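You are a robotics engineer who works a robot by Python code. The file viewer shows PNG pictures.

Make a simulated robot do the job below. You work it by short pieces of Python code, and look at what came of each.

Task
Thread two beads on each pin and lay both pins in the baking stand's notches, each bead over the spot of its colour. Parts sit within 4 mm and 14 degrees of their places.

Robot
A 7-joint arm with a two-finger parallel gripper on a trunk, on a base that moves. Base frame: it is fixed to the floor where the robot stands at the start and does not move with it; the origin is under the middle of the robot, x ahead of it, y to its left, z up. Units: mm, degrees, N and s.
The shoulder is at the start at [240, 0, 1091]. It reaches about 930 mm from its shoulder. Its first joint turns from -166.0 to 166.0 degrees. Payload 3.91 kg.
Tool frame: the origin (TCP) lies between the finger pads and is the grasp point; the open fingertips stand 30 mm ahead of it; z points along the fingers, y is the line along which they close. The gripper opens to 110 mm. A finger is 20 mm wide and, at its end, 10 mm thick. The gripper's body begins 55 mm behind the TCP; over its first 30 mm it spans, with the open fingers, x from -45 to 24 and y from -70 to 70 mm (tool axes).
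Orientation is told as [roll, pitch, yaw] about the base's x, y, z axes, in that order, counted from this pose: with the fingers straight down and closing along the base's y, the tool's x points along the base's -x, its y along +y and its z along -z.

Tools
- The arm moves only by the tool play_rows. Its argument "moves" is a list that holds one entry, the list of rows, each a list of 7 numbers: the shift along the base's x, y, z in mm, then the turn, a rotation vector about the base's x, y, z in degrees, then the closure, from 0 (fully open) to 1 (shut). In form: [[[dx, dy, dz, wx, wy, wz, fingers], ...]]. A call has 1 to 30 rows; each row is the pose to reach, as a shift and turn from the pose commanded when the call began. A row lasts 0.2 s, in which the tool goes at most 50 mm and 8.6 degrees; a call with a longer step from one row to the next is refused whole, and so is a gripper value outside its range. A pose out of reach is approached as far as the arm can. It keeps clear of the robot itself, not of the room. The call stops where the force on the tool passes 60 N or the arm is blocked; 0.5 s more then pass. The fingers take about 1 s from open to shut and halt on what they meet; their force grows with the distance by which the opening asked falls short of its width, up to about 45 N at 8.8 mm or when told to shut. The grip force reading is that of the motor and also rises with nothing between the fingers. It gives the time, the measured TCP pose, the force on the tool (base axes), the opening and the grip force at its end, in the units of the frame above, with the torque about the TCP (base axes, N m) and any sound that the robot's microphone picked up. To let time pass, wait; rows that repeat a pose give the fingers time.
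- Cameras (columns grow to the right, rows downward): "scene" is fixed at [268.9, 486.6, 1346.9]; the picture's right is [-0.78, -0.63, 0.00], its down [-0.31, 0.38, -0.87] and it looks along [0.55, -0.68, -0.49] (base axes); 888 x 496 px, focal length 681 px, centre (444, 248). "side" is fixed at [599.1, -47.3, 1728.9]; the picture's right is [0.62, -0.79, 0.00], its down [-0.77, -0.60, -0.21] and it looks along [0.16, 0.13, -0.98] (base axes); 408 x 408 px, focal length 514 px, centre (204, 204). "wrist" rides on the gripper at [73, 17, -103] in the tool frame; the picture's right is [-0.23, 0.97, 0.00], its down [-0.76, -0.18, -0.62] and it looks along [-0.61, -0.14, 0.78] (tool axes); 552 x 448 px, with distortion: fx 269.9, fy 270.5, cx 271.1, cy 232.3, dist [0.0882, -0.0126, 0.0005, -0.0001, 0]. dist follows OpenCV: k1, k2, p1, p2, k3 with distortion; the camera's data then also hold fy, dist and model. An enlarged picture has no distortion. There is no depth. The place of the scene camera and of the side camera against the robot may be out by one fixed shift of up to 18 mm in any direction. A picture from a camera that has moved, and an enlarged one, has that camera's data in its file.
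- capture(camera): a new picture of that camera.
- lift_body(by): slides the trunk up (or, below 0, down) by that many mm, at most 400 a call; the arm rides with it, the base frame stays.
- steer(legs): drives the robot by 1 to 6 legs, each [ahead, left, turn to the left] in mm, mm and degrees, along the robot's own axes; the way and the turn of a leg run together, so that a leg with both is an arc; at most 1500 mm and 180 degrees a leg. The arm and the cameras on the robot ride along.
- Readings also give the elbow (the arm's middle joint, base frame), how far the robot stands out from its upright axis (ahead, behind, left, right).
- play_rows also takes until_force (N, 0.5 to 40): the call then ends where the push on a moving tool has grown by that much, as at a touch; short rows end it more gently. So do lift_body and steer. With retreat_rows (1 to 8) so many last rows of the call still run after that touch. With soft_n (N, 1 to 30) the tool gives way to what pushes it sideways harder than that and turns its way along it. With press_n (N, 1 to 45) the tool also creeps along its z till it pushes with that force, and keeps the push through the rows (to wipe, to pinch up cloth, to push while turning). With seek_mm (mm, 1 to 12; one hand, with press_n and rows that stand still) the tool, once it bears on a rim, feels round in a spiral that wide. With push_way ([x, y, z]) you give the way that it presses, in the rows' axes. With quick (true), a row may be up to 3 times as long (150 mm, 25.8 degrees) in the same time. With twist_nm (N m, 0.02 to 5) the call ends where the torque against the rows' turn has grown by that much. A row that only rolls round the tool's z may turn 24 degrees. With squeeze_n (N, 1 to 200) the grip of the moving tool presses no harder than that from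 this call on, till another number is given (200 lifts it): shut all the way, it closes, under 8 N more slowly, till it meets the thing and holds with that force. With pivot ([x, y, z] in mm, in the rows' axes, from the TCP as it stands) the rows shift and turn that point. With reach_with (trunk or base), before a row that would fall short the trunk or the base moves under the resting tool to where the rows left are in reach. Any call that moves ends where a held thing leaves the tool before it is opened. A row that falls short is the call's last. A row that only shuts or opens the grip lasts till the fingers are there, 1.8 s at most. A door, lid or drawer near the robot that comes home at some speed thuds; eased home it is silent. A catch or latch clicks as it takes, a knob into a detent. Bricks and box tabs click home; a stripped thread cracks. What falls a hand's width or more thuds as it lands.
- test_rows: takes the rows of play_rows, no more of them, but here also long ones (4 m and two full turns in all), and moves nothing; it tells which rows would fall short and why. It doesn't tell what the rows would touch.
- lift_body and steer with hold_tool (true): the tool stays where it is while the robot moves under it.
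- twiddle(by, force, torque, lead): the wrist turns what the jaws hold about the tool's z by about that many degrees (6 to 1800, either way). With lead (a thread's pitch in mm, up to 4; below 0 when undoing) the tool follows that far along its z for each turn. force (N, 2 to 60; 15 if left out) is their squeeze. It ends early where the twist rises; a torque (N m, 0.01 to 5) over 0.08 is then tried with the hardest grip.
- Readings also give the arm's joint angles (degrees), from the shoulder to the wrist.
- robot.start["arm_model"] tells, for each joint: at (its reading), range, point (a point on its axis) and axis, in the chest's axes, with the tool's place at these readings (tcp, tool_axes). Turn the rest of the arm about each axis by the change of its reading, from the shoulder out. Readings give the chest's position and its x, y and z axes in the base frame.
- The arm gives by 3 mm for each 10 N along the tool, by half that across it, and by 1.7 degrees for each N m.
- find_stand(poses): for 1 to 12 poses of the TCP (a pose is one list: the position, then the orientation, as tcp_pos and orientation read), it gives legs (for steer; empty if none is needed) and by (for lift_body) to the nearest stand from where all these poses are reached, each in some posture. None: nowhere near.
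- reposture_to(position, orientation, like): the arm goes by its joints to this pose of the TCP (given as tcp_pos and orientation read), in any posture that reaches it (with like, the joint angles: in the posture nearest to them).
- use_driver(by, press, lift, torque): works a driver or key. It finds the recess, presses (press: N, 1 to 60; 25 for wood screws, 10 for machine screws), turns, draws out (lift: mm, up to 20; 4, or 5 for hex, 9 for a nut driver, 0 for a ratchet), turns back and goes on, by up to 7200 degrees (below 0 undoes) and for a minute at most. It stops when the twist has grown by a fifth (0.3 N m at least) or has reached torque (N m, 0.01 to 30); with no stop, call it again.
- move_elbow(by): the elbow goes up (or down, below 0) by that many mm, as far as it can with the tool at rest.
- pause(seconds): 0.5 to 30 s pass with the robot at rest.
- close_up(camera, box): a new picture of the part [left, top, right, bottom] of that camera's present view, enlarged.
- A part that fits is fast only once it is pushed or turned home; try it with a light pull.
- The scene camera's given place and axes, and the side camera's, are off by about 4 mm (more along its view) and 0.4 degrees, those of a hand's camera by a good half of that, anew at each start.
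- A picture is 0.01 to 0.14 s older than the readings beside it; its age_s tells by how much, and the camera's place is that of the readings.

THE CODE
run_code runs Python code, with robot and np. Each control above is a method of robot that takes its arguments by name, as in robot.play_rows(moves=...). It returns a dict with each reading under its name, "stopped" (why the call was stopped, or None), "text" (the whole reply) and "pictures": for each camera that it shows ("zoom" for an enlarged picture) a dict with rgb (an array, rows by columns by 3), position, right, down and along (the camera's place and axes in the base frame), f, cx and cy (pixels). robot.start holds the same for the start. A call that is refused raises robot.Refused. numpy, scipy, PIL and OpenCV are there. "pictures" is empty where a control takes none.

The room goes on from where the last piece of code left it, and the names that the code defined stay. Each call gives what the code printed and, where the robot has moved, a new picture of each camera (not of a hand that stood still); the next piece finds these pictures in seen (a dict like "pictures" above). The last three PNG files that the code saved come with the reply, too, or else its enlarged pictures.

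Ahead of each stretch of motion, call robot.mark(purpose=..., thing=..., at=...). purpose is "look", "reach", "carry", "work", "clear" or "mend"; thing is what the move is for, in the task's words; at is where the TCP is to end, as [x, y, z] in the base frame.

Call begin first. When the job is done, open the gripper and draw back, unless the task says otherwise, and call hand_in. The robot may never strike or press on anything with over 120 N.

Request:
begin()

```text
The code runs in /workdir/runs/start0.
clock: 0.0
tcp_pos: [464.2, -207.5, 1044.8]
orientation: [-0.1, -0.1, 0.0]
contact_force: [0.5, 0.2, 0.5]
wrist_torque: [-0.02, -0.01, -0.01]
gripper_width: 110.0
grip_force: 0.1
joint angles: [109.2, 94.4, -62.0, 134.3, -66.5, 106.4, -150.3]
elbow: [151.8, -346.3, 1136.0]
trunk travel left (down, up): [-606.0, 76.0]
robot x, y, heading: [0.5, 0.8, 0.1]
stands out: [514.0, 340.0, 340.0, 420.0]
chest position: [139.8, -0.0, 1090.3]
chest axes: [[1.0, 0.0, 0.0], [0.0, 1.0, 0.0], [0.0, 0.0, 1.0]]
at 0 s; pictures: scene, wrist, side
```

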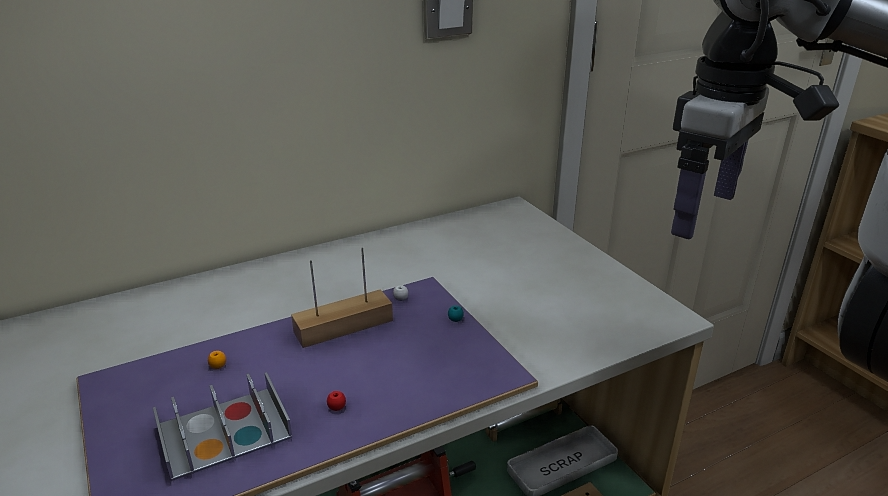

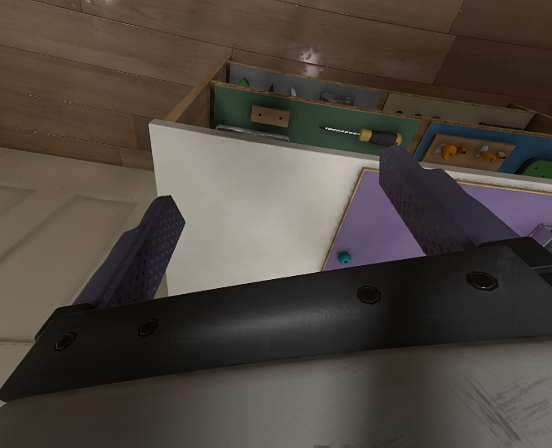

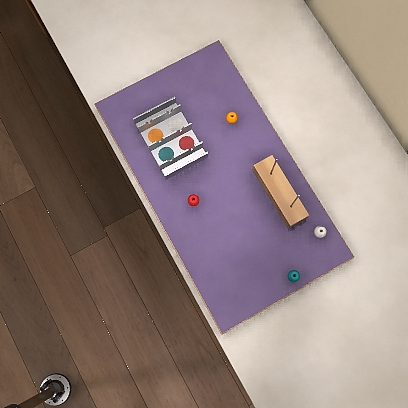

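```python
print(robot.start.keys())
print(robot.start['text'])
print(robot.start['arm_model'])
for k,p in robot.start['pictures'].items():
    print(k,{a:b for a,b in p.items() if a!='rgb'})
from PIL import Image
Z={}
def zoom(name,cam,box):
    r=robot.close_up(camera=cam,box=box)
    p=r['pictures']['zoom']
    Z[name]=p
    Image.fromarray(p['rgb']).save(name+'.png')
    print(name,p['rgb'].shape,{a:b for a,b in p.items() if a!='rgb'})
    return p
zoom('sc_stand','scene',[140,360,310,490])
zoom('sc_pins','scene',[280,235,420,355])
zoom('sd_stand','side',[125,90,220,185])
```

```text
dict_keys(['stopped', 'text', 'clock', 'tcp_pos', 'orientation', 'contact_force', 'wrist_torque', 'gripper_width', 'grip_force', 'joint angles', 'elbow', 'trunk travel left (down, up)', 'robot x, y, heading', 'stands out', 'chest position', 'chest axes', 'pictures', 'arm_model'])
clock: 0.0
tcp_pos: [464.2, -207.5, 1044.8]
orientation: [-0.1, -0.1, 0.0]
contact_force: [0.5, 0.2, 0.5]
wrist_torque: [-0.02, -0.01, -0.01]
gripper_width: 110.0
grip_force: 0.1
joint angles: [109.2, 94.4, -62.0, 134.3, -66.5, 106.4, -150.3]
elbow: [151.8, -346.3, 1136.0]
trunk travel left (down, up): [-606.0, 76.0]
robot x, y, heading: [0.5, 0.8, 0.1]
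stands out: [514.0, 340.0, 340.0, 420.0]
chest position: [139.8, -0.0, 1090.3]
chest axes: [[1.0, 0.0, 0.0], [0.0, 1.0, 0.0], [0.0, 0.0, 1.0]]
{'at': [109.19, 94.41, -61.97, 134.31, -66.5, 106.35, -150.33], 'range': [[-164.0, 164.0], [-66.0, 124.0], [-147.0, 147.0], [2.0, 147.0], [-164.0, 164.0], [-115.0, 115.0], [-172.0, 172.0]], 'point': [[100.0, 0.0, 100.0], [100.0, 0.0, 0.0], [64.6, -101.7, 8.3], [11.9, -348.0, 44.2], [120.5, -323.4, 90.2], [324.6, -207.2, 159.1], [324.6, -207.2, 89.1]], 'axis': [[0.0, 0.0, -1.0], [-0.9445, 0.3286, 0.0], [-0.3277, -0.9417, 0.077], [-0.4216, 0.2186, 0.88], [0.8339, 0.4747, 0.2816], [-0.4948, 0.869, 0.0003], [-0.0002, 0.0002, -1.0]], 'slides': [False, False, False, False, False, False, False], 'tcp': [324.6, -207.2, -45.9], 'tool_axes': [[-1.0, 0.0003, 0.0002], [0.0003, 1.0, 0.0002], [-0.0002, 0.0002, -1.0]]}
scene {'position': array([ 268.9,  486.6, 1346.9]), 'right': array([-0.7751, -0.6318,  0.    ]), 'down': array([-0.3093,  0.3794, -0.872 ]), 'along': array([ 0.551 , -0.6759, -0.4895]), 'f': 681.4, 'cx': 444.0, 'cy': 248.0, 'age_s': 0.071}
wrist {'position': array([ 392.5, -189.5, 1147.7]), 'right': array([0.2289, 0.9735, 0.0017]), 'down': array([ 0.7599, -0.1798,  0.6246]), 'along': array([ 0.6083, -0.1417, -0.7809]), 'f': 269.9, 'cx': 271.1, 'cy': 232.3, 'fy': 270.5, 'dist': array([ 0.0882, -0.0126,  0.0005, -0.0001,  0.    ]), 'model': 'radial', 'age_s': 0.018}
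side {'position': array([ 599.1,  -47.3, 1728.9]), 'right': array([ 0.6168, -0.7871,  0.    ]), 'down': array([-0.7697, -0.6031, -0.2094]), 'along': array([ 0.1648,  0.1291, -0.9778]), 'f': 513.6, 'cx': 204.0, 'cy': 204.0, 'age_s': 0.043}
sc_stand (496, 888, 3) {'position': array([ 268.9,  486.6, 1346.9]), 'right': array([-0.7751, -0.6318,  0.    ]), 'down': array([-0.3093,  0.3794, -0.872 ]), 'along': array([ 0.551 , -0.6759, -0.4895]), 'f': 2599.7, 'cx': 1279.6, 'cy': -427.3, 'age_s': 0.071}
sc_pins (496, 888, 3) {'position': array([ 268.9,  486.6, 1346.9]), 'right': array([-0.7751, -0.6318,  0.    ]), 'down': array([-0.3093,  0.3794, -0.872 ]), 'along': array([ 0.551 , -0.6759, -0.4895]), 'f': 2816.3, 'cx': 832.5, 'cy': 53.7, 'age_s': 0.071}
sd_stand (408, 408, 3) {'position': array([ 599.1,  -47.3, 1728.9]), 'right': array([ 0.6168, -0.7871,  0.    ]), 'down': array([-0.7697, -0.6031, -0.2094]), 'along': array([ 0.1648,  0.1291, -0.9778]), 'f': 2205.7, 'cx': 339.3, 'cy': 489.6, 'age_s': 0.043}
at 0 s; pictures: sc_stand.png, sc_pins.png, sd_stand.png
```

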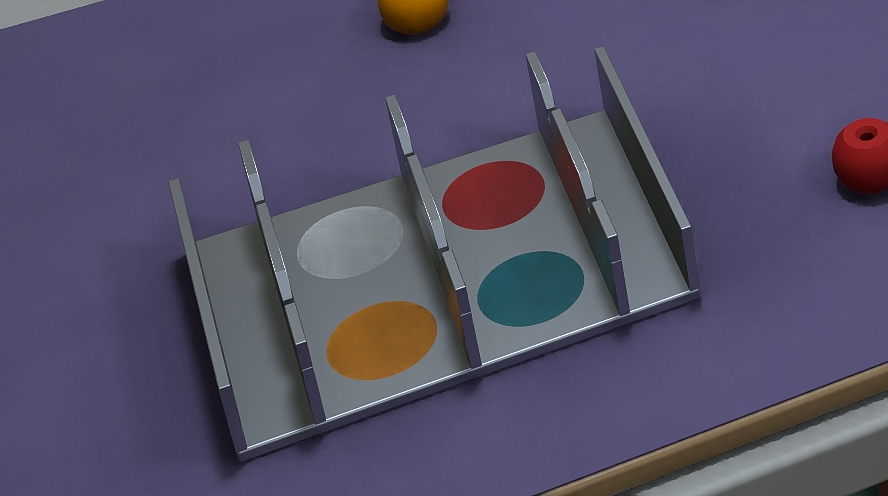

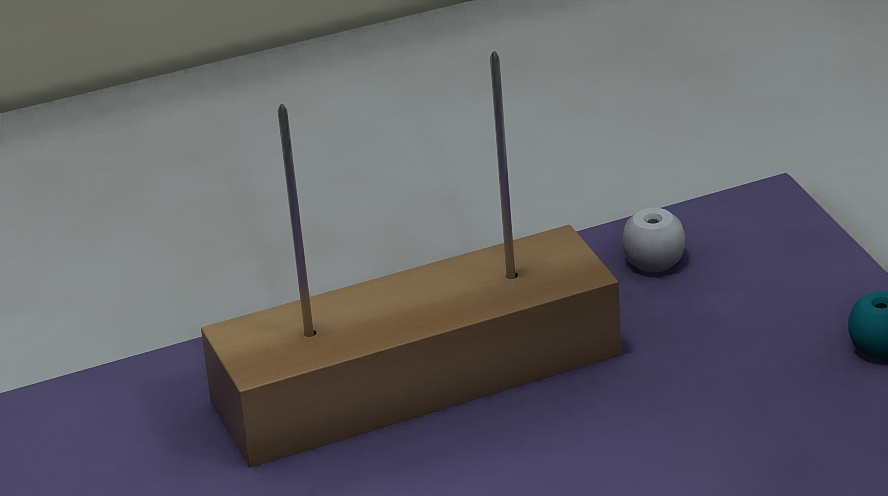

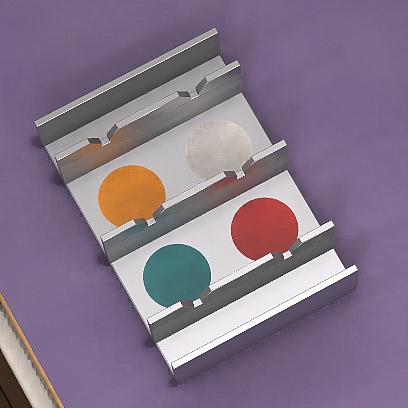

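```python
zoom('sd_pins','side',[240,145,330,235])
zoom('sd_red','side',[160,166,228,234])
zoom('sc_red','scene',[262,360,410,443])
```

```text
sd_pins (408, 408, 3) {'position': array([ 599.1,  -47.3, 1728.9]), 'right': array([ 0.6168, -0.7871,  0.    ]), 'down': array([-0.7697, -0.6031, -0.2094]), 'along': array([ 0.1648,  0.1291, -0.9778]), 'f': 2328.3, 'cx': -163.2, 'cy': 267.5, 'age_s': 0.043}
sd_red (408, 408, 3) {'position': array([ 599.1,  -47.3, 1728.9]), 'right': array([ 0.6168, -0.7871,  0.    ]), 'down': array([-0.7697, -0.6031, -0.2094]), 'along': array([ 0.1648,  0.1291, -0.9778]), 'f': 3081.6, 'cx': 264.0, 'cy': 228.0, 'age_s': 0.043}
sc_red (496, 888, 3) {'position': array([ 268.9,  486.6, 1346.9]), 'right': array([-0.7751, -0.6318,  0.    ]), 'down': array([-0.3093,  0.3794, -0.872 ]), 'along': array([ 0.551 , -0.6759, -0.4895]), 'f': 4071.8, 'cx': 1089.4, 'cy': -669.3, 'age_s': 0.071}
at 0 s; pictures: sd_pins.png, sd_red.png, sc_red.png
```

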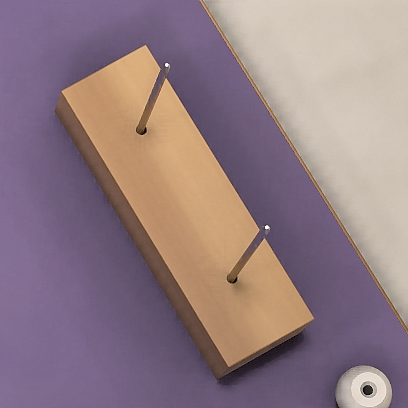

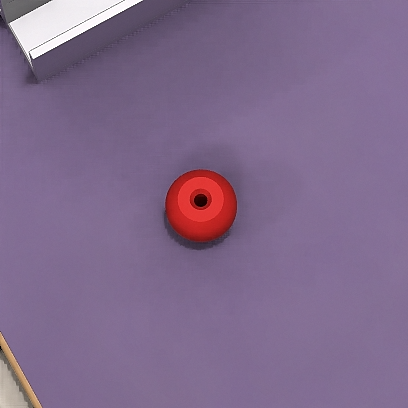

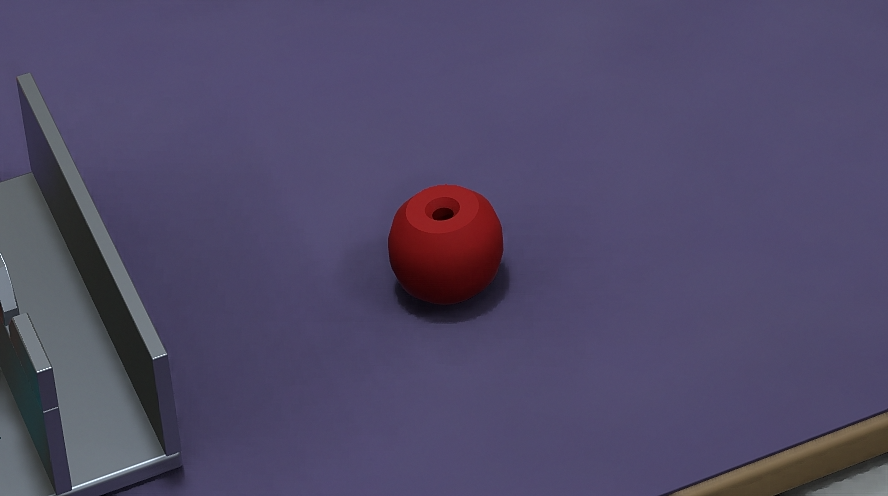

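```python
import cv2
def ray(p,uv):
    u,v=uv
    if 'dist' in p:
        K=np.array([[p['f'],0,p['cx']],[0,p.get('fy',p['f']),p['cy']],[0,0,1]])
        x,y=cv2.undistortPoints(np.array([[[u,v]]],float),K,np.array(p['dist'],float))[0,0]
    else:
        x=(u-p['cx'])/p['f'];y=(v-p['cy'])/p.get('fy',p['f'])
    d=p['along']+x*p['right']+y*p['down']
    return np.array(p['position'],float),d/np.linalg.norm(d)
def proj(p,X):
    d=np.array(X,float)-p['position']
    x,y=d@p['right']/(d@p['along']),d@p['down']/(d@p['along'])
    if 'dist' in p:
        k1,k2,p1,p2,k3=p['dist'];r2=x*x+y*y
        s=1+k1*r2+k2*r2*r2
        x,y=x*s+2*p1*x*y+p2*(r2+2*x*x),y*s+p1*(r2+2*y*y)+2*p2*x*y
    return np.array([p['cx']+p['f']*x,p['cy']+p.get('fy',p['f'])*y])
def tri(*obs):
    A=np.zeros((3,3));b=np.zeros(3);rs=[]
    for p,uv in obs:
        o,d=ray(p,uv);M=np.eye(3)-np.outer(d,d);A+=M;b+=M@o;rs.append((o,M))
    X=np.linalg.solve(A,b)
    return X.round(1),[round(float(np.linalg.norm(M@(X-o))),1) for o,M in rs]
def onz(p,uv,z):
    o,d=ray(p,uv);return (o+d*(z-o[2])/d[2]).round(1)
print('pinA tip',tri((Z['sc_pins'],(282,104)),(Z['sd_pins'],(167,64))))
print('pinB tip',tri((Z['sc_pins'],(494,51)),(Z['sd_pins'],(268,227))))
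print('pinA base',tri((Z['sc_pins'],(309,334)),(Z['sd_pins'],(141,131))))
print('pinB base',tri((Z['sc_pins'],(511,276)),(Z['sd_pins'],(232,279))))
for a,b in [((202,328),(146,45)),((241,391),(62,92)),((618,282),(228,367)),((571,225),(314,318))]:
    print('block',tri((Z['sc_pins'],a),(Z['sd_pins'],b)))
print('block bottom',tri((Z['sc_pins'],(251,466)),(Z['sd_pins'],(56,110))),tri((Z['sc_pins'],(621,354)),(Z['sd_pins'],(218,379))))
print('red',tri((Z['sc_red'],(442.5,208.5)),(Z['sd_red'],(200.5,199))))
for n,a,b in [('or',(382,340),(132,198)),('wh',(350,242),(219,152)),('red',(493.5,195),(264.5,230)),('teal',(531,288.5),(177,277))]:
    print('spot',n,tri((Z['sc_stand'],a),(Z['sd_stand'],b)))
S=robot.start['pictures']
for n,a,b in [('or',(217,354),(232,117)),('wh',(401,288),(321,231)),('teal',(456,309),(294,276)),('matc',(537,383),(222,332)),('matc2',(434,277),(353,257)),('matc3',(78,377),(220,41))]:
    print(n,tri((S['scene'],a),(S['side'],b)))
zoom('sc_grip','scene',[600,120,820,250])
zoom('wr0','wrist',[300,150,450,280])
```

```text
pinA tip (array([872.7,  13.1, 908.8]), [0.6, 0.6])
pinB tip (array([846. , -52. , 908.7]), [0.8, 0.8])
pinA base (array([873.1,  11.4, 821.6]), [1.3, 1.3])
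pinB base (array([846.2, -53.5, 821.8]), [1.1, 1.1])
block (array([903.2,  31.2, 821.4]), [0.8, 0.8])
block (array([866.2,  46.1, 821.8]), [1.0, 1.0])
block (array([816.3, -73.4, 821.8]), [0.9, 0.9])
block (array([853.1, -88.8, 821.7]), [0.6, 0.6])
block bottom (array([866.7,  46.1, 792.3]), [0.5, 0.5]) (array([817. , -73.9, 792. ]), [0.9, 0.9])
red (array([749.6,  95.2, 810.2]), [0.6, 0.6])
spot or (array([804.6, 231.1, 795.9]), [0.9, 0.9])
spot wh (array([845.5, 214.2, 795.9]), [1.0, 1.0])
spot red (array([829.3, 175.3, 796. ]), [0.9, 0.9])
spot teal (array([788.3, 192.1, 796. ]), [0.8, 0.8])
or (array([920.6, 137.3, 810.4]), [1.3, 1.3])
wh (array([ 845.8, -123. ,  810.1]), [0.7, 0.7])
teal (array([ 750.5, -132. ,  809.7]), [0.9, 0.9])
matc (array([593.4, -92.3, 788.4]), [0.9, 0.9])
matc2 (array([ 847. , -198.5,  792.4]), [0.3, 0.3])
matc3 (array([1042.6,  259.7,  788.1]), [1.8, 1.8])
sc_grip (496, 888, 3) {'position': array([ 268.9,  486.6, 1346.9]), 'right': array([-0.7751, -0.6318,  0.    ]), 'down': array([-0.3093,  0.3794, -0.872 ]), 'along': array([ 0.551 , -0.6759, -0.4895]), 'f': 2599.7, 'cx': -570.9, 'cy': 488.4, 'age_s': 0.071}
wr0 (449, 552, 3) {'position': array([ 392.5, -189.5, 1147.7]), 'right': array([0.2289, 0.9735, 0.0017]), 'down': array([ 0.7599, -0.1798,  0.6246]), 'along': array([ 0.6083, -0.1417, -0.7809]), 'f': 941.0, 'cx': -75.6, 'cy': 283.8, 'age_s': 0.018}
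at 0 s; pictures: sc_grip.png, wr0.png
```

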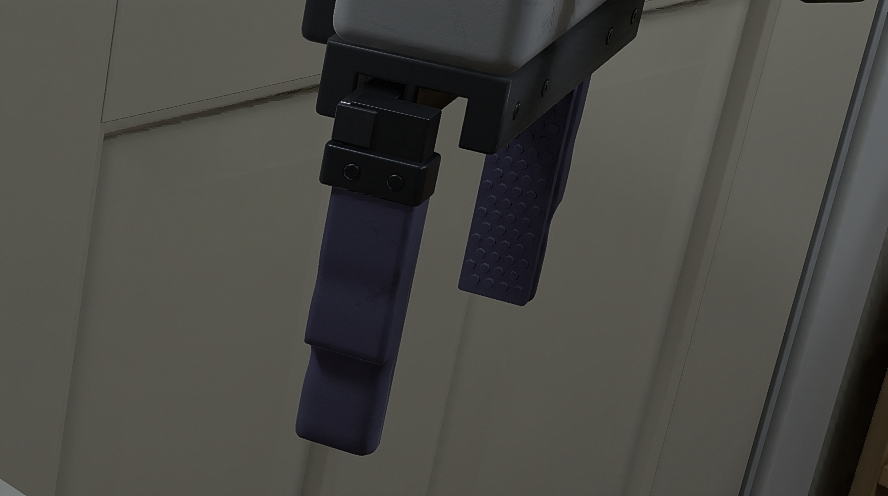

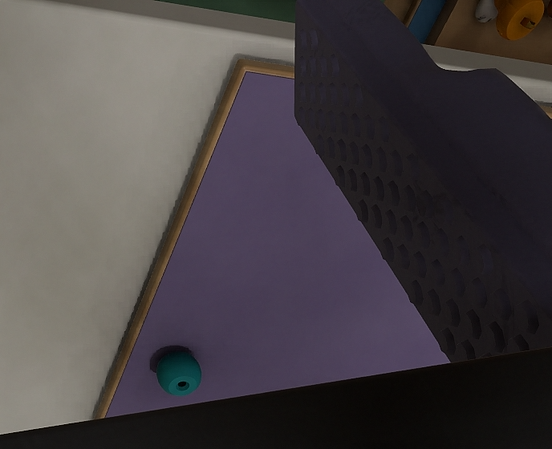

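```python
tcp=np.array(robot.start['tcp_pos'])
for dy in (-55,-65,55,65):
    for dx in (-10,10):
        print(dx,dy,proj(Z['sc_grip'],tcp+[dx,dy,-30]).round(1))
print('wrist teal',onz(Z['wr0'],(182.5,385),810),onz(Z['wr0'],(182.5,385),800))
print('wrist matc',onz(Z['wr0'],(245,71),792),onz(Z['wr0'],(245,71),782))
zoom('sd_st1','side',[130,92,198,160])
zoom('sd_st2','side',[145,115,213,183])
zoom('sc_matc','scene',[420,300,568,400])
for n in ('sd_st1','sd_st2'):
    Image.fromarray(Z[n]['rgb']).resize((1020,1020),Image.BICUBIC).save(n+'.png')
```

```text
-10 -55 [540.7 313.3]
10 -55 [473.5 295.2]
-10 -65 [552.1 302.1]
10 -65 [485.4 284.3]
-10 55 [400.  450.3]
10 55 [327.9 428.2]
-10 65 [385.7 464.3]
10 65 [313.1 441.7]
wrist teal [ 748.9 -139.3  810. ] [ 759.5 -137.8  800. ]
wrist matc [ 591.1 -100.5  792. ] [596.6 -98.  782. ]
sd_st1 (408, 408, 3) {'position': array([ 599.1,  -47.3, 1728.9]), 'right': array([ 0.6168, -0.7871,  0.    ]), 'down': array([-0.7697, -0.6031, -0.2094]), 'along': array([ 0.1648,  0.1291, -0.9778]), 'f': 3081.6, 'cx': 444.0, 'cy': 672.0, 'age_s': 0.043}
sd_st2 (408, 408, 3) {'position': array([ 599.1,  -47.3, 1728.9]), 'right': array([ 0.6168, -0.7871,  0.    ]), 'down': array([-0.7697, -0.6031, -0.2094]), 'along': array([ 0.1648,  0.1291, -0.9778]), 'f': 3081.6, 'cx': 354.0, 'cy': 534.0, 'age_s': 0.043}
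sc_matc (496, 888, 3) {'position': array([ 268.9,  486.6, 1346.9]), 'right': array([-0.7751, -0.6318,  0.    ]), 'down': array([-0.3093,  0.3794, -0.872 ]), 'along': array([ 0.551 , -0.6759, -0.4895]), 'f': 3379.6, 'cx': 196.0, 'cy': -257.9, 'age_s': 0.071}
at 0 s; pictures: sc_matc.png, sd_st1.png, sd_st2.png
```

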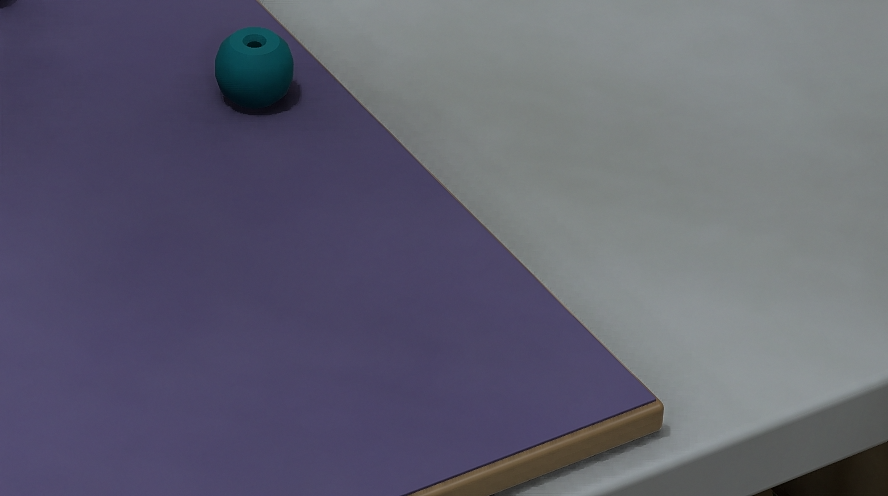

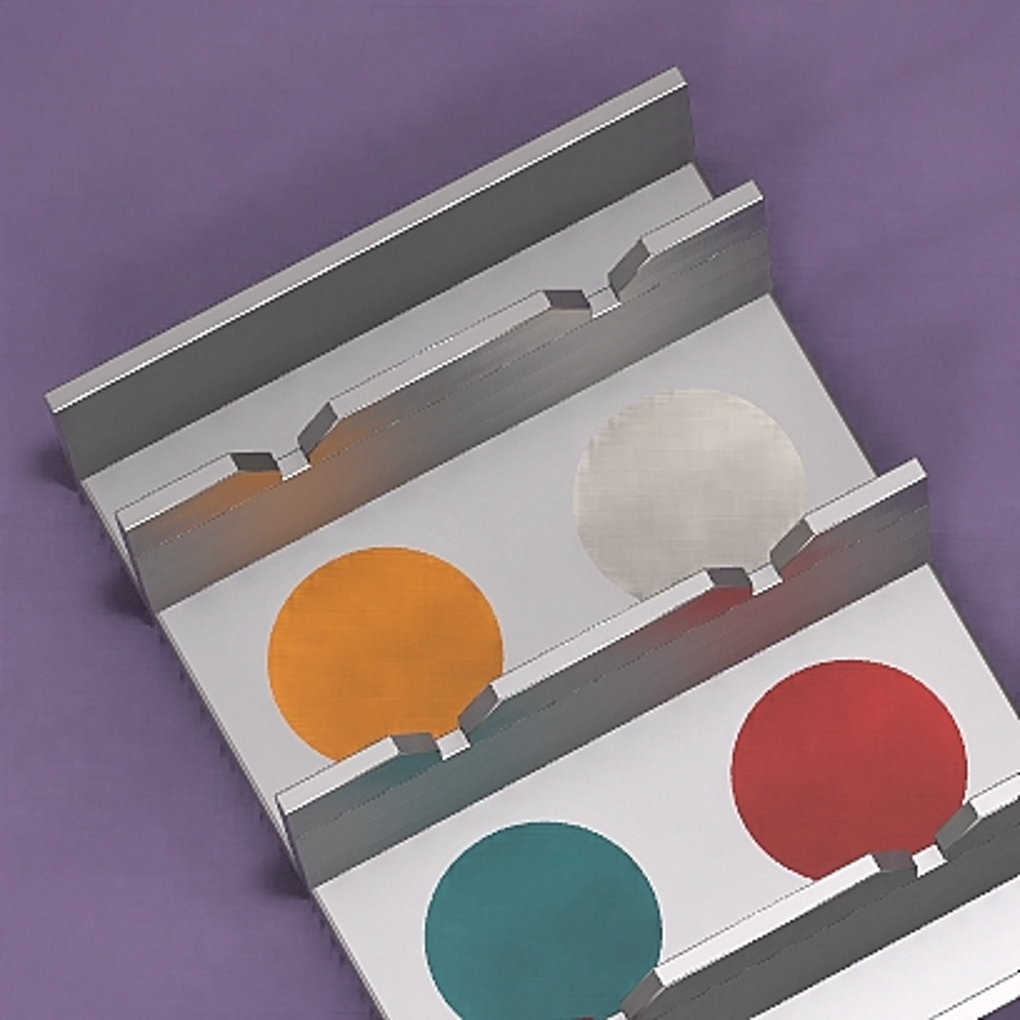

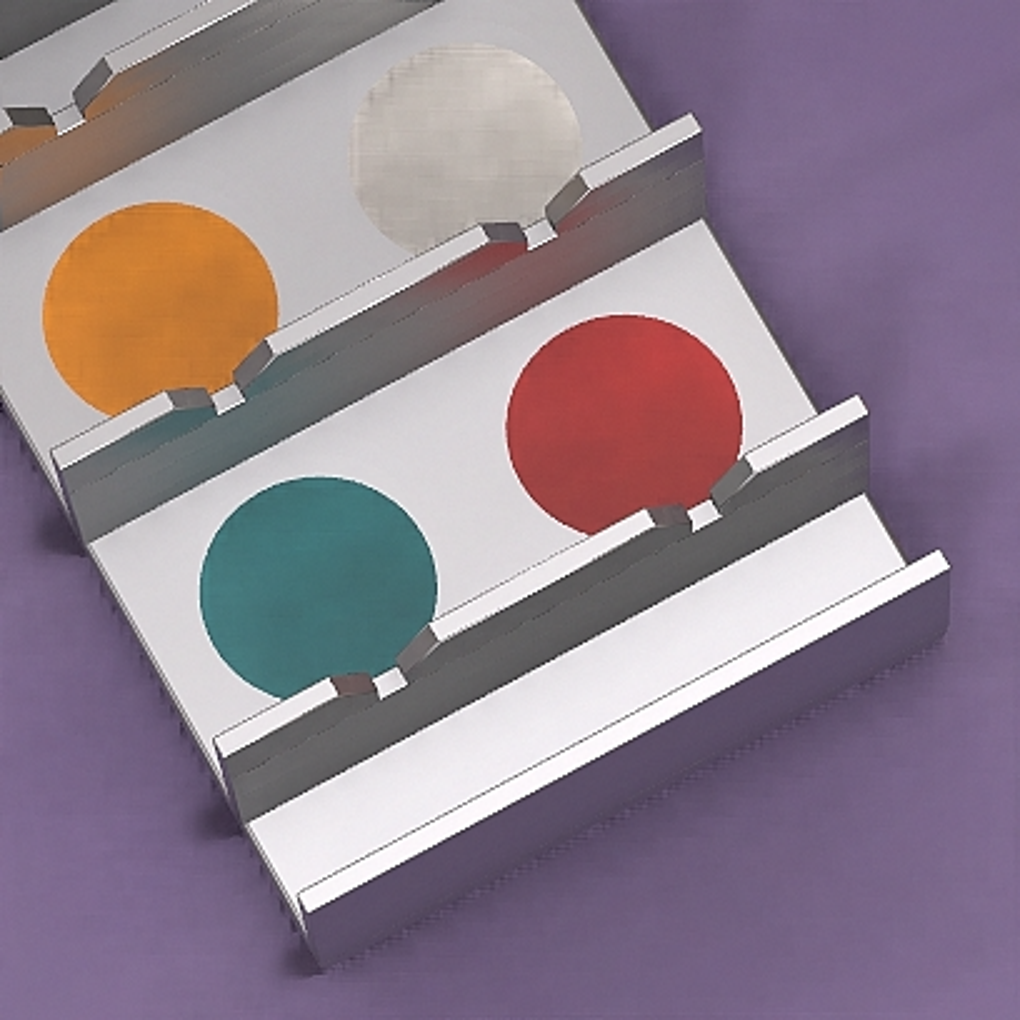

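```python
W={}
for n,a,k,b in [('Lf',(174,180),'sd_st1',(681,75)),('Ln',(224,386),'sd_st1',(50,403)),('1f',(244,142),'sd_st1',(758,188)),('1n',(302,341),'sd_st1',(121,520)),('Mf',(391,97),'sd_st1',(921,466)),('Mn',(461,287),'sd_st1',(281,804)),('3f',(531,54),'sd_st2',(862,403)),('3n',(612,237),'sd_st2',(219,747)),('Rf',(600,48),'sd_st2',(944,558)),('Rn',(686,226),'sd_st2',(304,904))]:
    X,e=tri((Z['sc_stand'],a),(Z[k],np.array(b)/2.5-0.3));W[n]=X;print(n,X,e)
C=np.mean(list(W.values()),0)
uu=(W['Lf']+W['Ln']-W['Rf']-W['Rn']);uu[2]=0;uu/=np.linalg.norm(uu);nn=np.array([uu[1],-uu[0],0])
print(C,uu,np.degrees(np.arctan2(nn[1],nn[0])))
for n,X in W.items(): print(n,round((X-C)@uu,1),round((X-C)@nn,1))
# notch floor height from the seam on the near end of the middle wall
for z in (812,814,816,818):
    print(z,proj(Z['sc_stand'],[*W['Mn'][:2],z])-proj(Z['sc_stand'],W['Mn'])+[461,287])
for k,b in [('sd_st1',(293,465)),('sd_st1',(603,303)),('sd_st1',(453,744)),('sd_st1',(765,579)),('sd_st2',(391,683)),('sd_st2',(705,516))]:
    X=onz(Z[k],np.array(b)/2.5-0.3,815);print(X,round((X-C)@uu,1),round((X-C)@nn,1))
print('matc',tri((Z['sc_matc'],(655,400)),(Z['wr0'],(245,71))),onz(Z['sc_matc'],(655,400),792))
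print('teal',tri((Z['sc_matc'],(254,41)),(Z['wr0'],(182.5,385))),onz(Z['sc_matc'],(254,41),810))
zoom('sc_st6','scene',[150,385,298,468])
zoom('sc_hole','scene',[270,270,418,353])
Image.fromarray(Z['sc_hole']['rgb'][150:330,230:650]).resize((1260,540),Image.BICUBIC).save('sc_hole.png')
Image.fromarray(Z['sc_red']['rgb'][170:330,370:530]).resize((800,800),Image.BICUBIC).save('sc_red.png')
```

```text
Lf [882.7 244.  819.9] [0.8, 0.8]
Ln [799.6 278.5 820.1] [0.7, 0.7]
1f [874.9 225.  825.7] [0.6, 0.6]
1n [791.6 259.2 826.5] [0.4, 0.4]
Mf [858.6 186.  825.7] [0.6, 0.6]
Mn [775.4 220.3 826.4] [0.5, 0.5]
3f [842.4 147.1 825.7] [0.6, 0.6]
3n [759.3 181.5 825.8] [0.5, 0.5]
Rf [834.4 127.9 820. ] [0.6, 0.6]
Rn [751.3 162.2 820.5] [0.6, 0.6]
[817.02 203.17 823.63] [0.38382528 0.92340574 0.        ] -22.570831344681075
Lf 62.9 45.0
Ln 62.9 -45.0
1f 42.4 45.1
1n 42.0 -45.0
Mf 0.1 45.0
Mn -0.2 -45.0
3f -42.0 45.0
3n -42.2 -45.0
Rf -62.8 44.9
Rn -63.1 -45.0
812 [468.98828054 325.29609696]
814 [467.88815132 320.0220389 ]
816 [466.78502599 314.73361737]
818 [465.67889228 309.43077361]
[812.7 250.5 815. ] 42.0 -22.2
[853.5 233.4 815. ] 41.9 22.1
[796.5 211.5 815. ] -0.2 -22.1
[837.4 194.4 815. ] -0.3 22.2
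[780.4 172.4 815. ] -42.5 -22.0
[821.2 155.2 815. ] -42.7 22.3
matc (array([596. , -98.7, 785.4]), [1.1, 1.1]) [593.4 -92.4 792. ]
teal (array([ 756.6, -138.4,  804. ]), [0.9, 0.9]) [ 752.5 -132.3  810. ]
sc_st6 (496, 888, 3) {'position': array([ 268.9,  486.6, 1346.9]), 'right': array([-0.7751, -0.6318,  0.    ]), 'down': array([-0.3093,  0.3794, -0.872 ]), 'along': array([ 0.551 , -0.6759, -0.4895]), 'f': 4071.8, 'cx': 1758.7, 'cy': -818.7, 'age_s': 0.071}
sc_hole (496, 888, 3) {'position': array([ 268.9,  486.6, 1346.9]), 'right': array([-0.7751, -0.6318,  0.    ]), 'down': array([-0.3093,  0.3794, -0.872 ]), 'along': array([ 0.551 , -0.6759, -0.4895]), 'f': 4071.8, 'cx': 1041.6, 'cy': -131.5, 'age_s': 0.071}
at 0 s; pictures: sc_st6.png, sc_hole.png, sc_red.png
```

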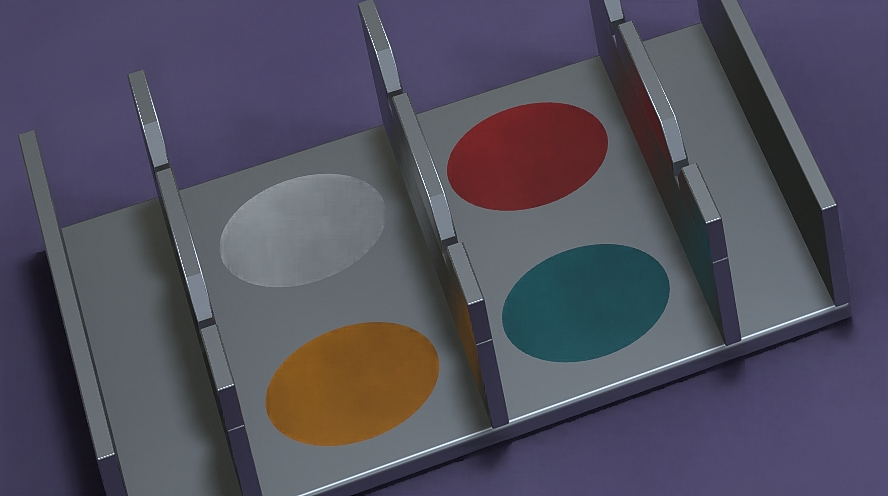

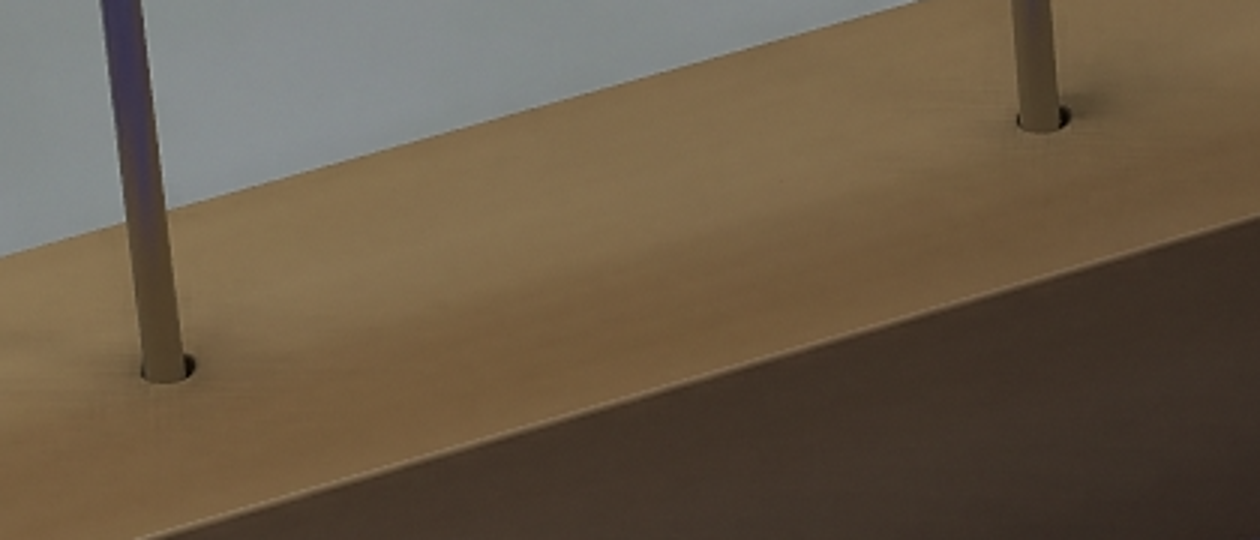

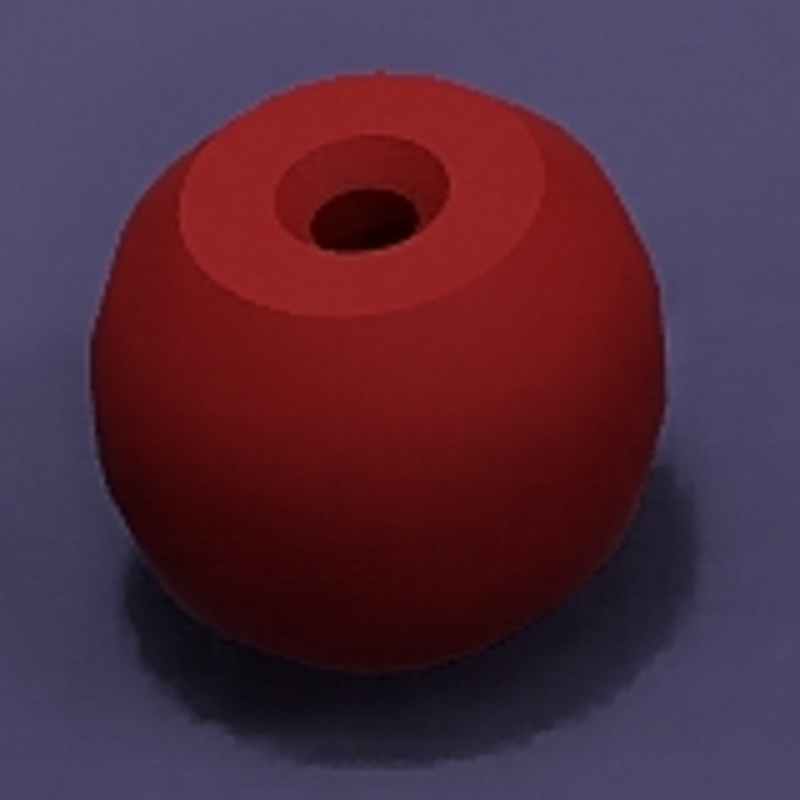

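```python
from scipy.spatial.transform import Rotation as Rot, Slerp
R0=np.diag([-1.,1,-1])
def RM(o): return Rot.from_euler('xyz',o,degrees=True).as_matrix()@R0
def OR(R): return Rot.from_matrix(R@R0.T).as_euler('xyz',degrees=True).round(2)
cmd={'p':np.array(robot.start['tcp_pos'],float),'R':RM([0,0,0]),'g':0.0}
last=robot.start
def clo(w): return 1-w/110.
def mkrows(way,v=170.,w=32.,g=None,p0=None,Rs=None,g0=None,rnd=25,minrows=2):
    # way: list of (pos,R); smooth flowing path with rounded corners and eased ends
    P=[cmd['p'] if p0 is None else p0]+[np.array(a,float) for a,_ in way]
    Q=[cmd['R'] if Rs is None else Rs]+[b for _,b in way]
    T=[0]
    for i in range(1,len(P)):
        T.append(T[-1]+max(np.linalg.norm(P[i]-P[i-1])/v,np.degrees(Rot.from_matrix(Q[i]@Q[i-1].T).magnitude())/w,1e-3))
    T=np.array(T);sl=Slerp(T,Rot.from_matrix(Q));P=np.array(P)
    n=max(minrows,int(np.ceil(T[-1]/0.2))+2)
    sp=np.minimum(1,np.minimum(np.arange(1,n+1),np.arange(n,0,-1))/3.);ts=np.cumsum(sp)/sp.sum()*T[-1]
    g0=cmd['g'] if g0 is None else g0;g=g0 if g is None else g
    rows=[]
    for k,t in enumerate(ts):
        t=min(t,T[-1]);h=min(rnd/v,t,T[-1]-t);tt=np.clip(np.linspace(t-h,t+h,11),0,T[-1])
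        p=np.mean([np.interp(tt,T,P[:,j]) for j in range(3)],1);r=sl(tt).mean().as_matrix()
        rows.append([*(p-P[0]),*Rot.from_matrix(r@Q[0].T).as_rotvec(degrees=True),g0+(g-g0)*min(1,(k+1)/max(1,0.6*n))])
    return [[float(x) for x in r] for r in rows]
def show(r):
    print({k:r[k] for k in ('stopped','clock','tcp_pos','orientation','contact_force','wrist_torque','gripper_width','grip_force','joint angles','elbow') if k in r})
def go(way,v=170.,w=32.,g=None,rnd=25,minrows=2,hold=0,**kw):
    global last
    rows=mkrows(way,v,w,g,rnd=rnd,minrows=minrows);rows+=[rows[-1]]*hold
    r=robot.play_rows(moves=[rows],**kw);last=r
    if r['stopped']:
        cmd['p']=np.array(r['tcp_pos'],float);cmd['R']=RM(r['orientation']);print(r['text'])
    else:
        cmd['p']=np.array(way[-1][0],float);cmd['R']=way[-1][1];show(r)
    cmd['g']=rows[-1][6]
    print('cmd',cmd['p'].round(1),OR(cmd['R']))
    return r
def grip(g,n=1,**kw):
    global last
    r=robot.play_rows(moves=[[[0,0,0,0,0,0,g]]*n],**kw);cmd['g']=g;last=r;show(r);return r
def TCP(G,R,d=25.5): return np.array(G,float)-R[:,2]*d
def test(way):
    rows=[[*map(float,p-cmd['p']),*map(float,Rot.from_matrix(R@cmd['R'].T).as_rotvec(degrees=True)),cmd['g']] for p,R in way]
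    print(robot.test_rows(moves=[rows])['text'])
D=np.array([-2,-6.5,-3.])
bead={'teal':np.array([751.5,-132.3,801])+D,'red':np.array([749.6,95.2,801])+D,'orange':np.array([920.6,137.3,801])+D,'white':np.array([845.8,-123,801])+D}
tipA=np.array([872.7,13.1,908.8])+D;tipB=np.array([846,-52,908.8])+D
Rb=RM([0,-15,0])
up=np.array([0,0,1.])
test([(TCP(bead['teal']+60*up,Rb),Rb),(TCP(bead['teal'],Rb),Rb),(TCP(tipB+20*up,Rb),Rb),(TCP(tipB-78*up,Rb),Rb),(TCP(tipB+20*up,Rb),Rb),(TCP(bead['orange'],Rb),Rb)])
Rp=RM([0,70,-140]);Rl=RM([0,-20,-112.6])
test([(TCP(tipB+20*up,Rb),Rb),(TCP(tipB+20*up,Rb),RM([0,20,-70])),(TCP(tipB-36*up,Rp),Rp),(TCP(tipB+20*up,Rp),Rp),(TCP(C+21*uu+22*nn,Rl),Rl)])
Rp=RM([0,-70,30]);Rl=RM([0,20,67.4])
test([(TCP(tipB+20*up,Rb),Rb),(TCP(tipB-36*up,Rp),Rp),(TCP(tipB+20*up,Rp),Rp),(TCP(C+21*uu+22*nn,Rl),Rl)])
```

```text
every row is in reach
every row is in reach
would fall short: row 4 (row 4: joint 7 at its end (1 is at the shoulder); short by 141.0 mm and 46.0 degrees; another posture of the arm reaches the last pose; with reach_with the robot looks for a place from which the rows are in reach)
at 0 s; pictures: scene, wrist, side
```

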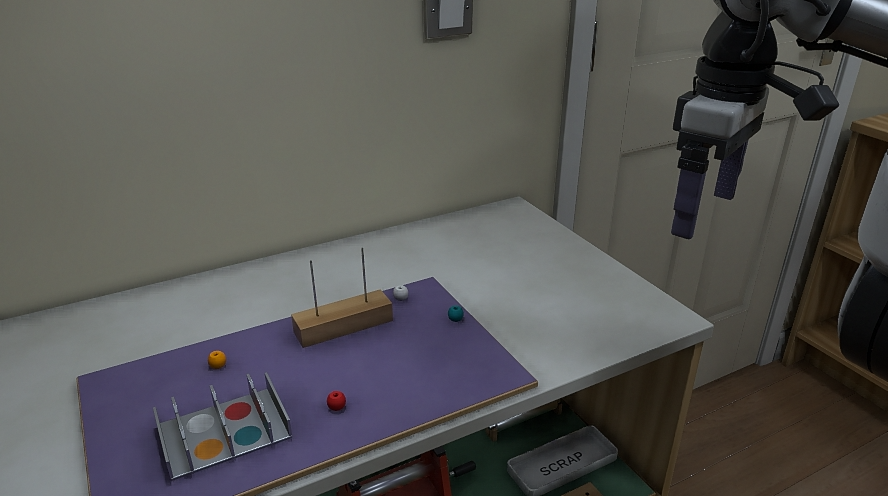

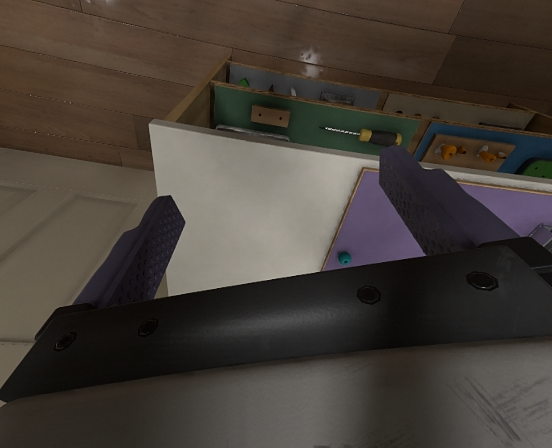

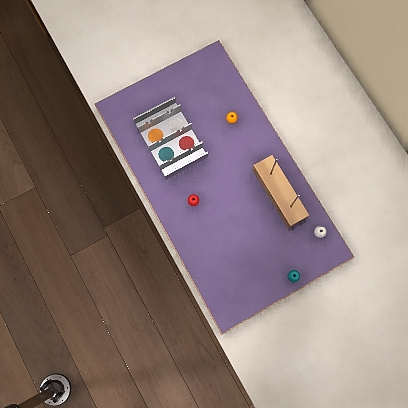

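```python
robot.mark(purpose='reach',thing='teal bead',at=[float(x) for x in TCP(bead['teal'],Rb)])
r=go([(TCP(bead['teal']+45*up,Rb),Rb)],g=clo(50))
POSE={}
def zat(name,cam,X,size=None):
    p=robot.capture(camera=cam)['pictures'][cam]
    H,Wd=p['rgb'].shape[:2]
    c=proj(p,np.array(X)-(0 if cam=='wrist' else D))
    k=size or 6.
    w,h=Wd/k,H/k
    l=int(round(np.clip(c[0]-w/2,0,Wd-w)));t=int(round(np.clip(c[1]-h/2,0,H-h)))
    q=robot.close_up(camera=cam,box=[l,t,l+int(round(w)),t+int(round(h))])['pictures']['zoom']
    Z[name]=q;POSE[name]=(np.array(last['tcp_pos']),RM(last['orientation']),last['gripper_width'])
    im=(255*(q['rgb']/255.)**0.7).astype(np.uint8)
    Image.fromarray(im).save(name+'.png')
    print(name,'f',q['f'],'expected at',proj(q,np.array(X)-(0 if cam=='wrist' else D)).round(1))
    return q
zat('w_teal1','wrist',bead['teal']+9*up);zat('s_teal1','scene',bead['teal']+30*up)
```

```text
{'stopped': None, 'clock': 3.0, 'tcp_pos': [744.2, -138.4, 867.5], 'orientation': [0.0, -15.0, 0.0], 'contact_force': [0.3, -0.6, 0.6], 'wrist_torque': [0.01, -0.02, 0.01], 'gripper_width': 51.4, 'grip_force': 0.0, 'joint angles': [71.8, 89.4, -93.4, 109.6, -101.2, 75.2, -140.6], 'elbow': [387.2, -332.5, 1083.7]}
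cmd [ 742.9 -138.8  867.6] [  0. -15.   0.]
w_teal1 f 1627.7 expected at [276.  222.3]
s_teal1 f 4071.8 expected at [446.  244.2]
at 3 s; pictures: scene, wrist, side, w_teal1.png, s_teal1.png
```

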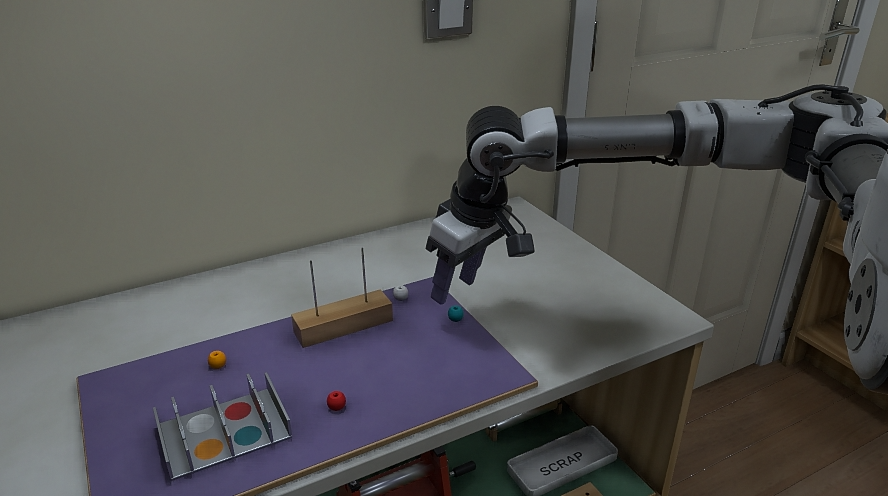

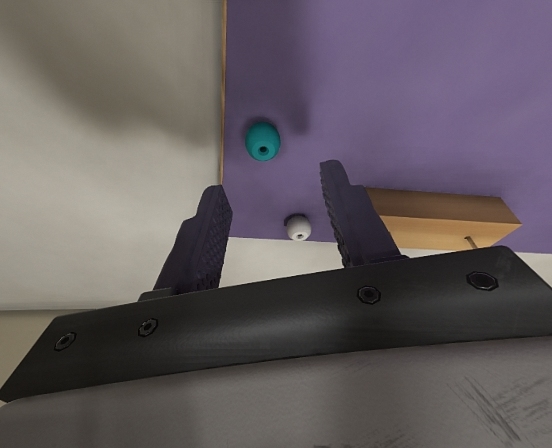

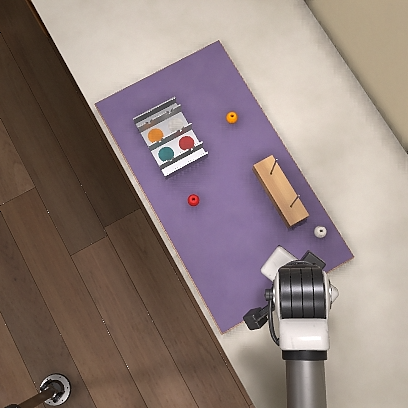

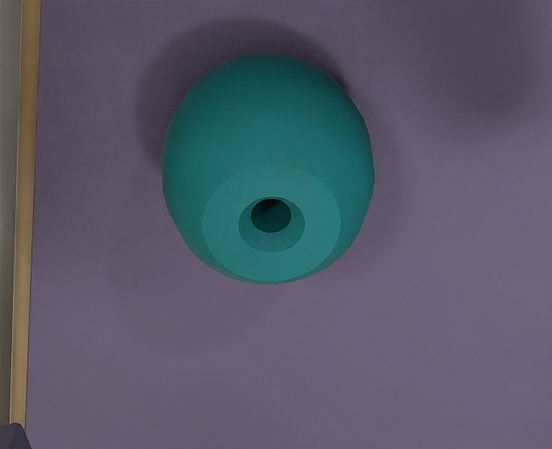

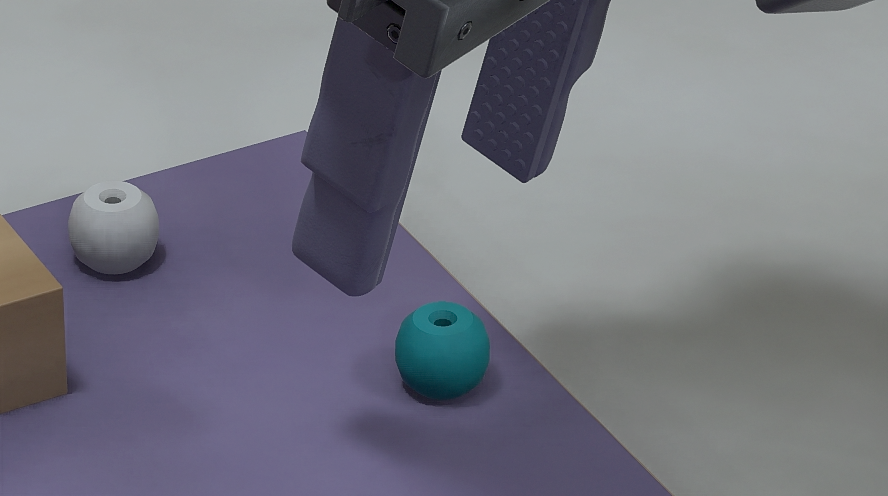

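```python
p,R,wd=POSE['s_teal1']
for dy in (-wd/2,wd/2,wd/2+10):
    for dx in (-10,10):
        print(dx,dy,proj(Z['s_teal1'],p+R@[dx,dy,30]-D).round(1))
zat('w_wh1','wrist',bead['white']+9*up)
zat('w_blk1','wrist',np.array([866.2,30,812])+D,5)
q=zat('w_fing1','wrist',p+R@[0,0,30],3)
for dy in (-wd/2,wd/2):
    for dx in (-10,10):
        print(dx,dy,proj(q,p+R@[dx,dy,30]).round(1))
print(proj(Z['w_blk1'],np.array([866.2,46.1,821.8])+D),proj(Z['w_blk1'],np.array([866.2,46.1,791.8])+D))
print(R.T@(q['position']-p))
```

```text
-10 -25.7 [472.8 133.2]
10 -25.7 [538.1 179.8]
-10 25.7 [332.8 226.2]
10 25.7 [399.3 275.4]
-10 35.7 [304.3 245.1]
10 35.7 [371.1 294.9]
w_wh1 f 1623.9 expected at [276.9 224.5]
w_blk1 f 1393.2 expected at [285.3 224.2]
w_fing1 f 818.8 expected at [276.6 224. ]
-10 -25.7 [159.7 294.8]
10 -25.7 [123.8 204.8]
-10 25.7 [424.6 242.5]
10 25.7 [410.  143.3]
[425.6730323  252.68644115] [325.20741329 117.40338665]
[  72.26322789   18.5        -100.83910895]
at 3 s; pictures: w_wh1.png, w_blk1.png, w_fing1.png
```

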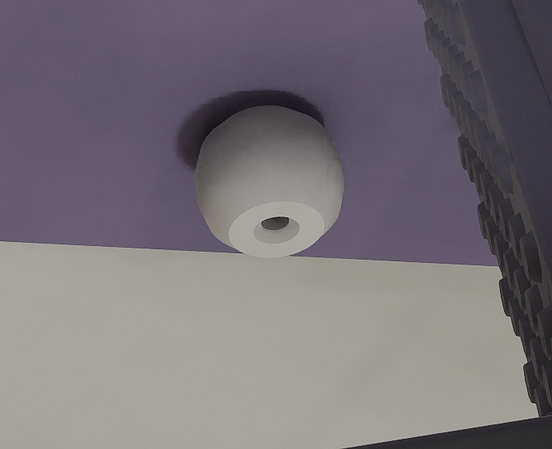

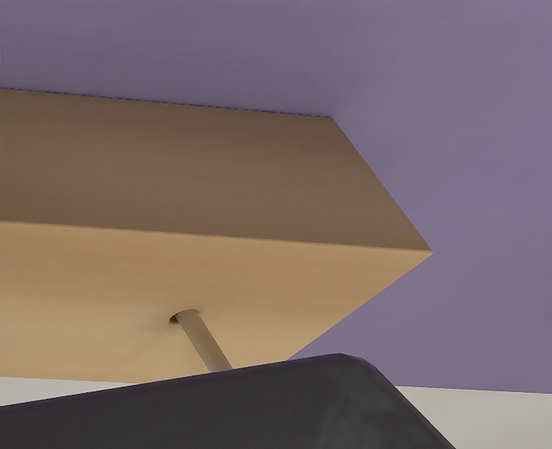

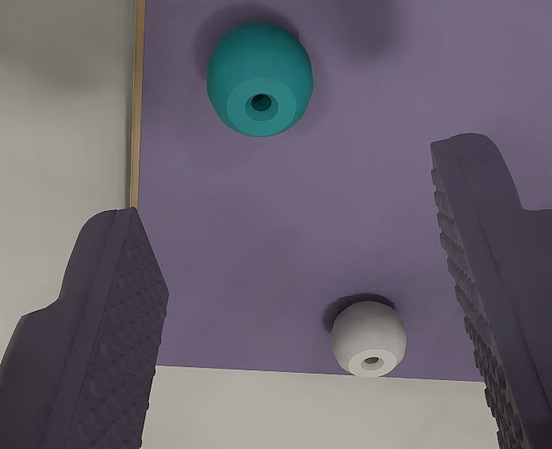

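```python
from scipy.optimize import least_squares
wc_nom=np.array([73,17,-103.])
def axes(p): return np.stack([p['right'],p['down'],p['along']],1)
Rw_nom=Rot.from_matrix([RM([0,0,0]).T@axes(Z['wr0']),Rb.T@axes(Z['w_teal1'])]);print(Rw_nom.as_matrix().round(3));Rw_nom=Rw_nom.mean().as_matrix()
def withpose(q,pos,A):
    d={k:v for k,v in q.items()};d['position']=np.array(pos,float);d['right'],d['down'],d['along']=A[:,0],A[:,1],A[:,2];return d
a=zat('d_teal','side',bead['teal']+9*up);b=zat('d_wh','side',bead['white']+9*up);c=zat('d_or','side',bead['orange']+9*up);d=zat('s_or','scene',bead['orange']+9*up)
im=np.hstack([x['rgb'][154:254,154:254] for x in (a,b,c)])
Image.fromarray(im).resize((1200,400),Image.BICUBIC).save('three.png')
```

```text
[[[-0.229 -0.76  -0.608]
  [ 0.973 -0.18  -0.142]
  [-0.002 -0.625  0.781]]

 [[-0.228 -0.762 -0.607]
  [ 0.974 -0.178 -0.142]
  [ 0.    -0.623  0.782]]]
d_teal f 3081.6 expected at [201.3 204.7]
d_wh f 3081.6 expected at [204.1 201.8]
d_or f 3081.6 expected at [203.5 206.3]
s_or f 4071.8 expected at [444.7 247.9]
at 3 s; pictures: d_or.png, s_or.png, three.png
```

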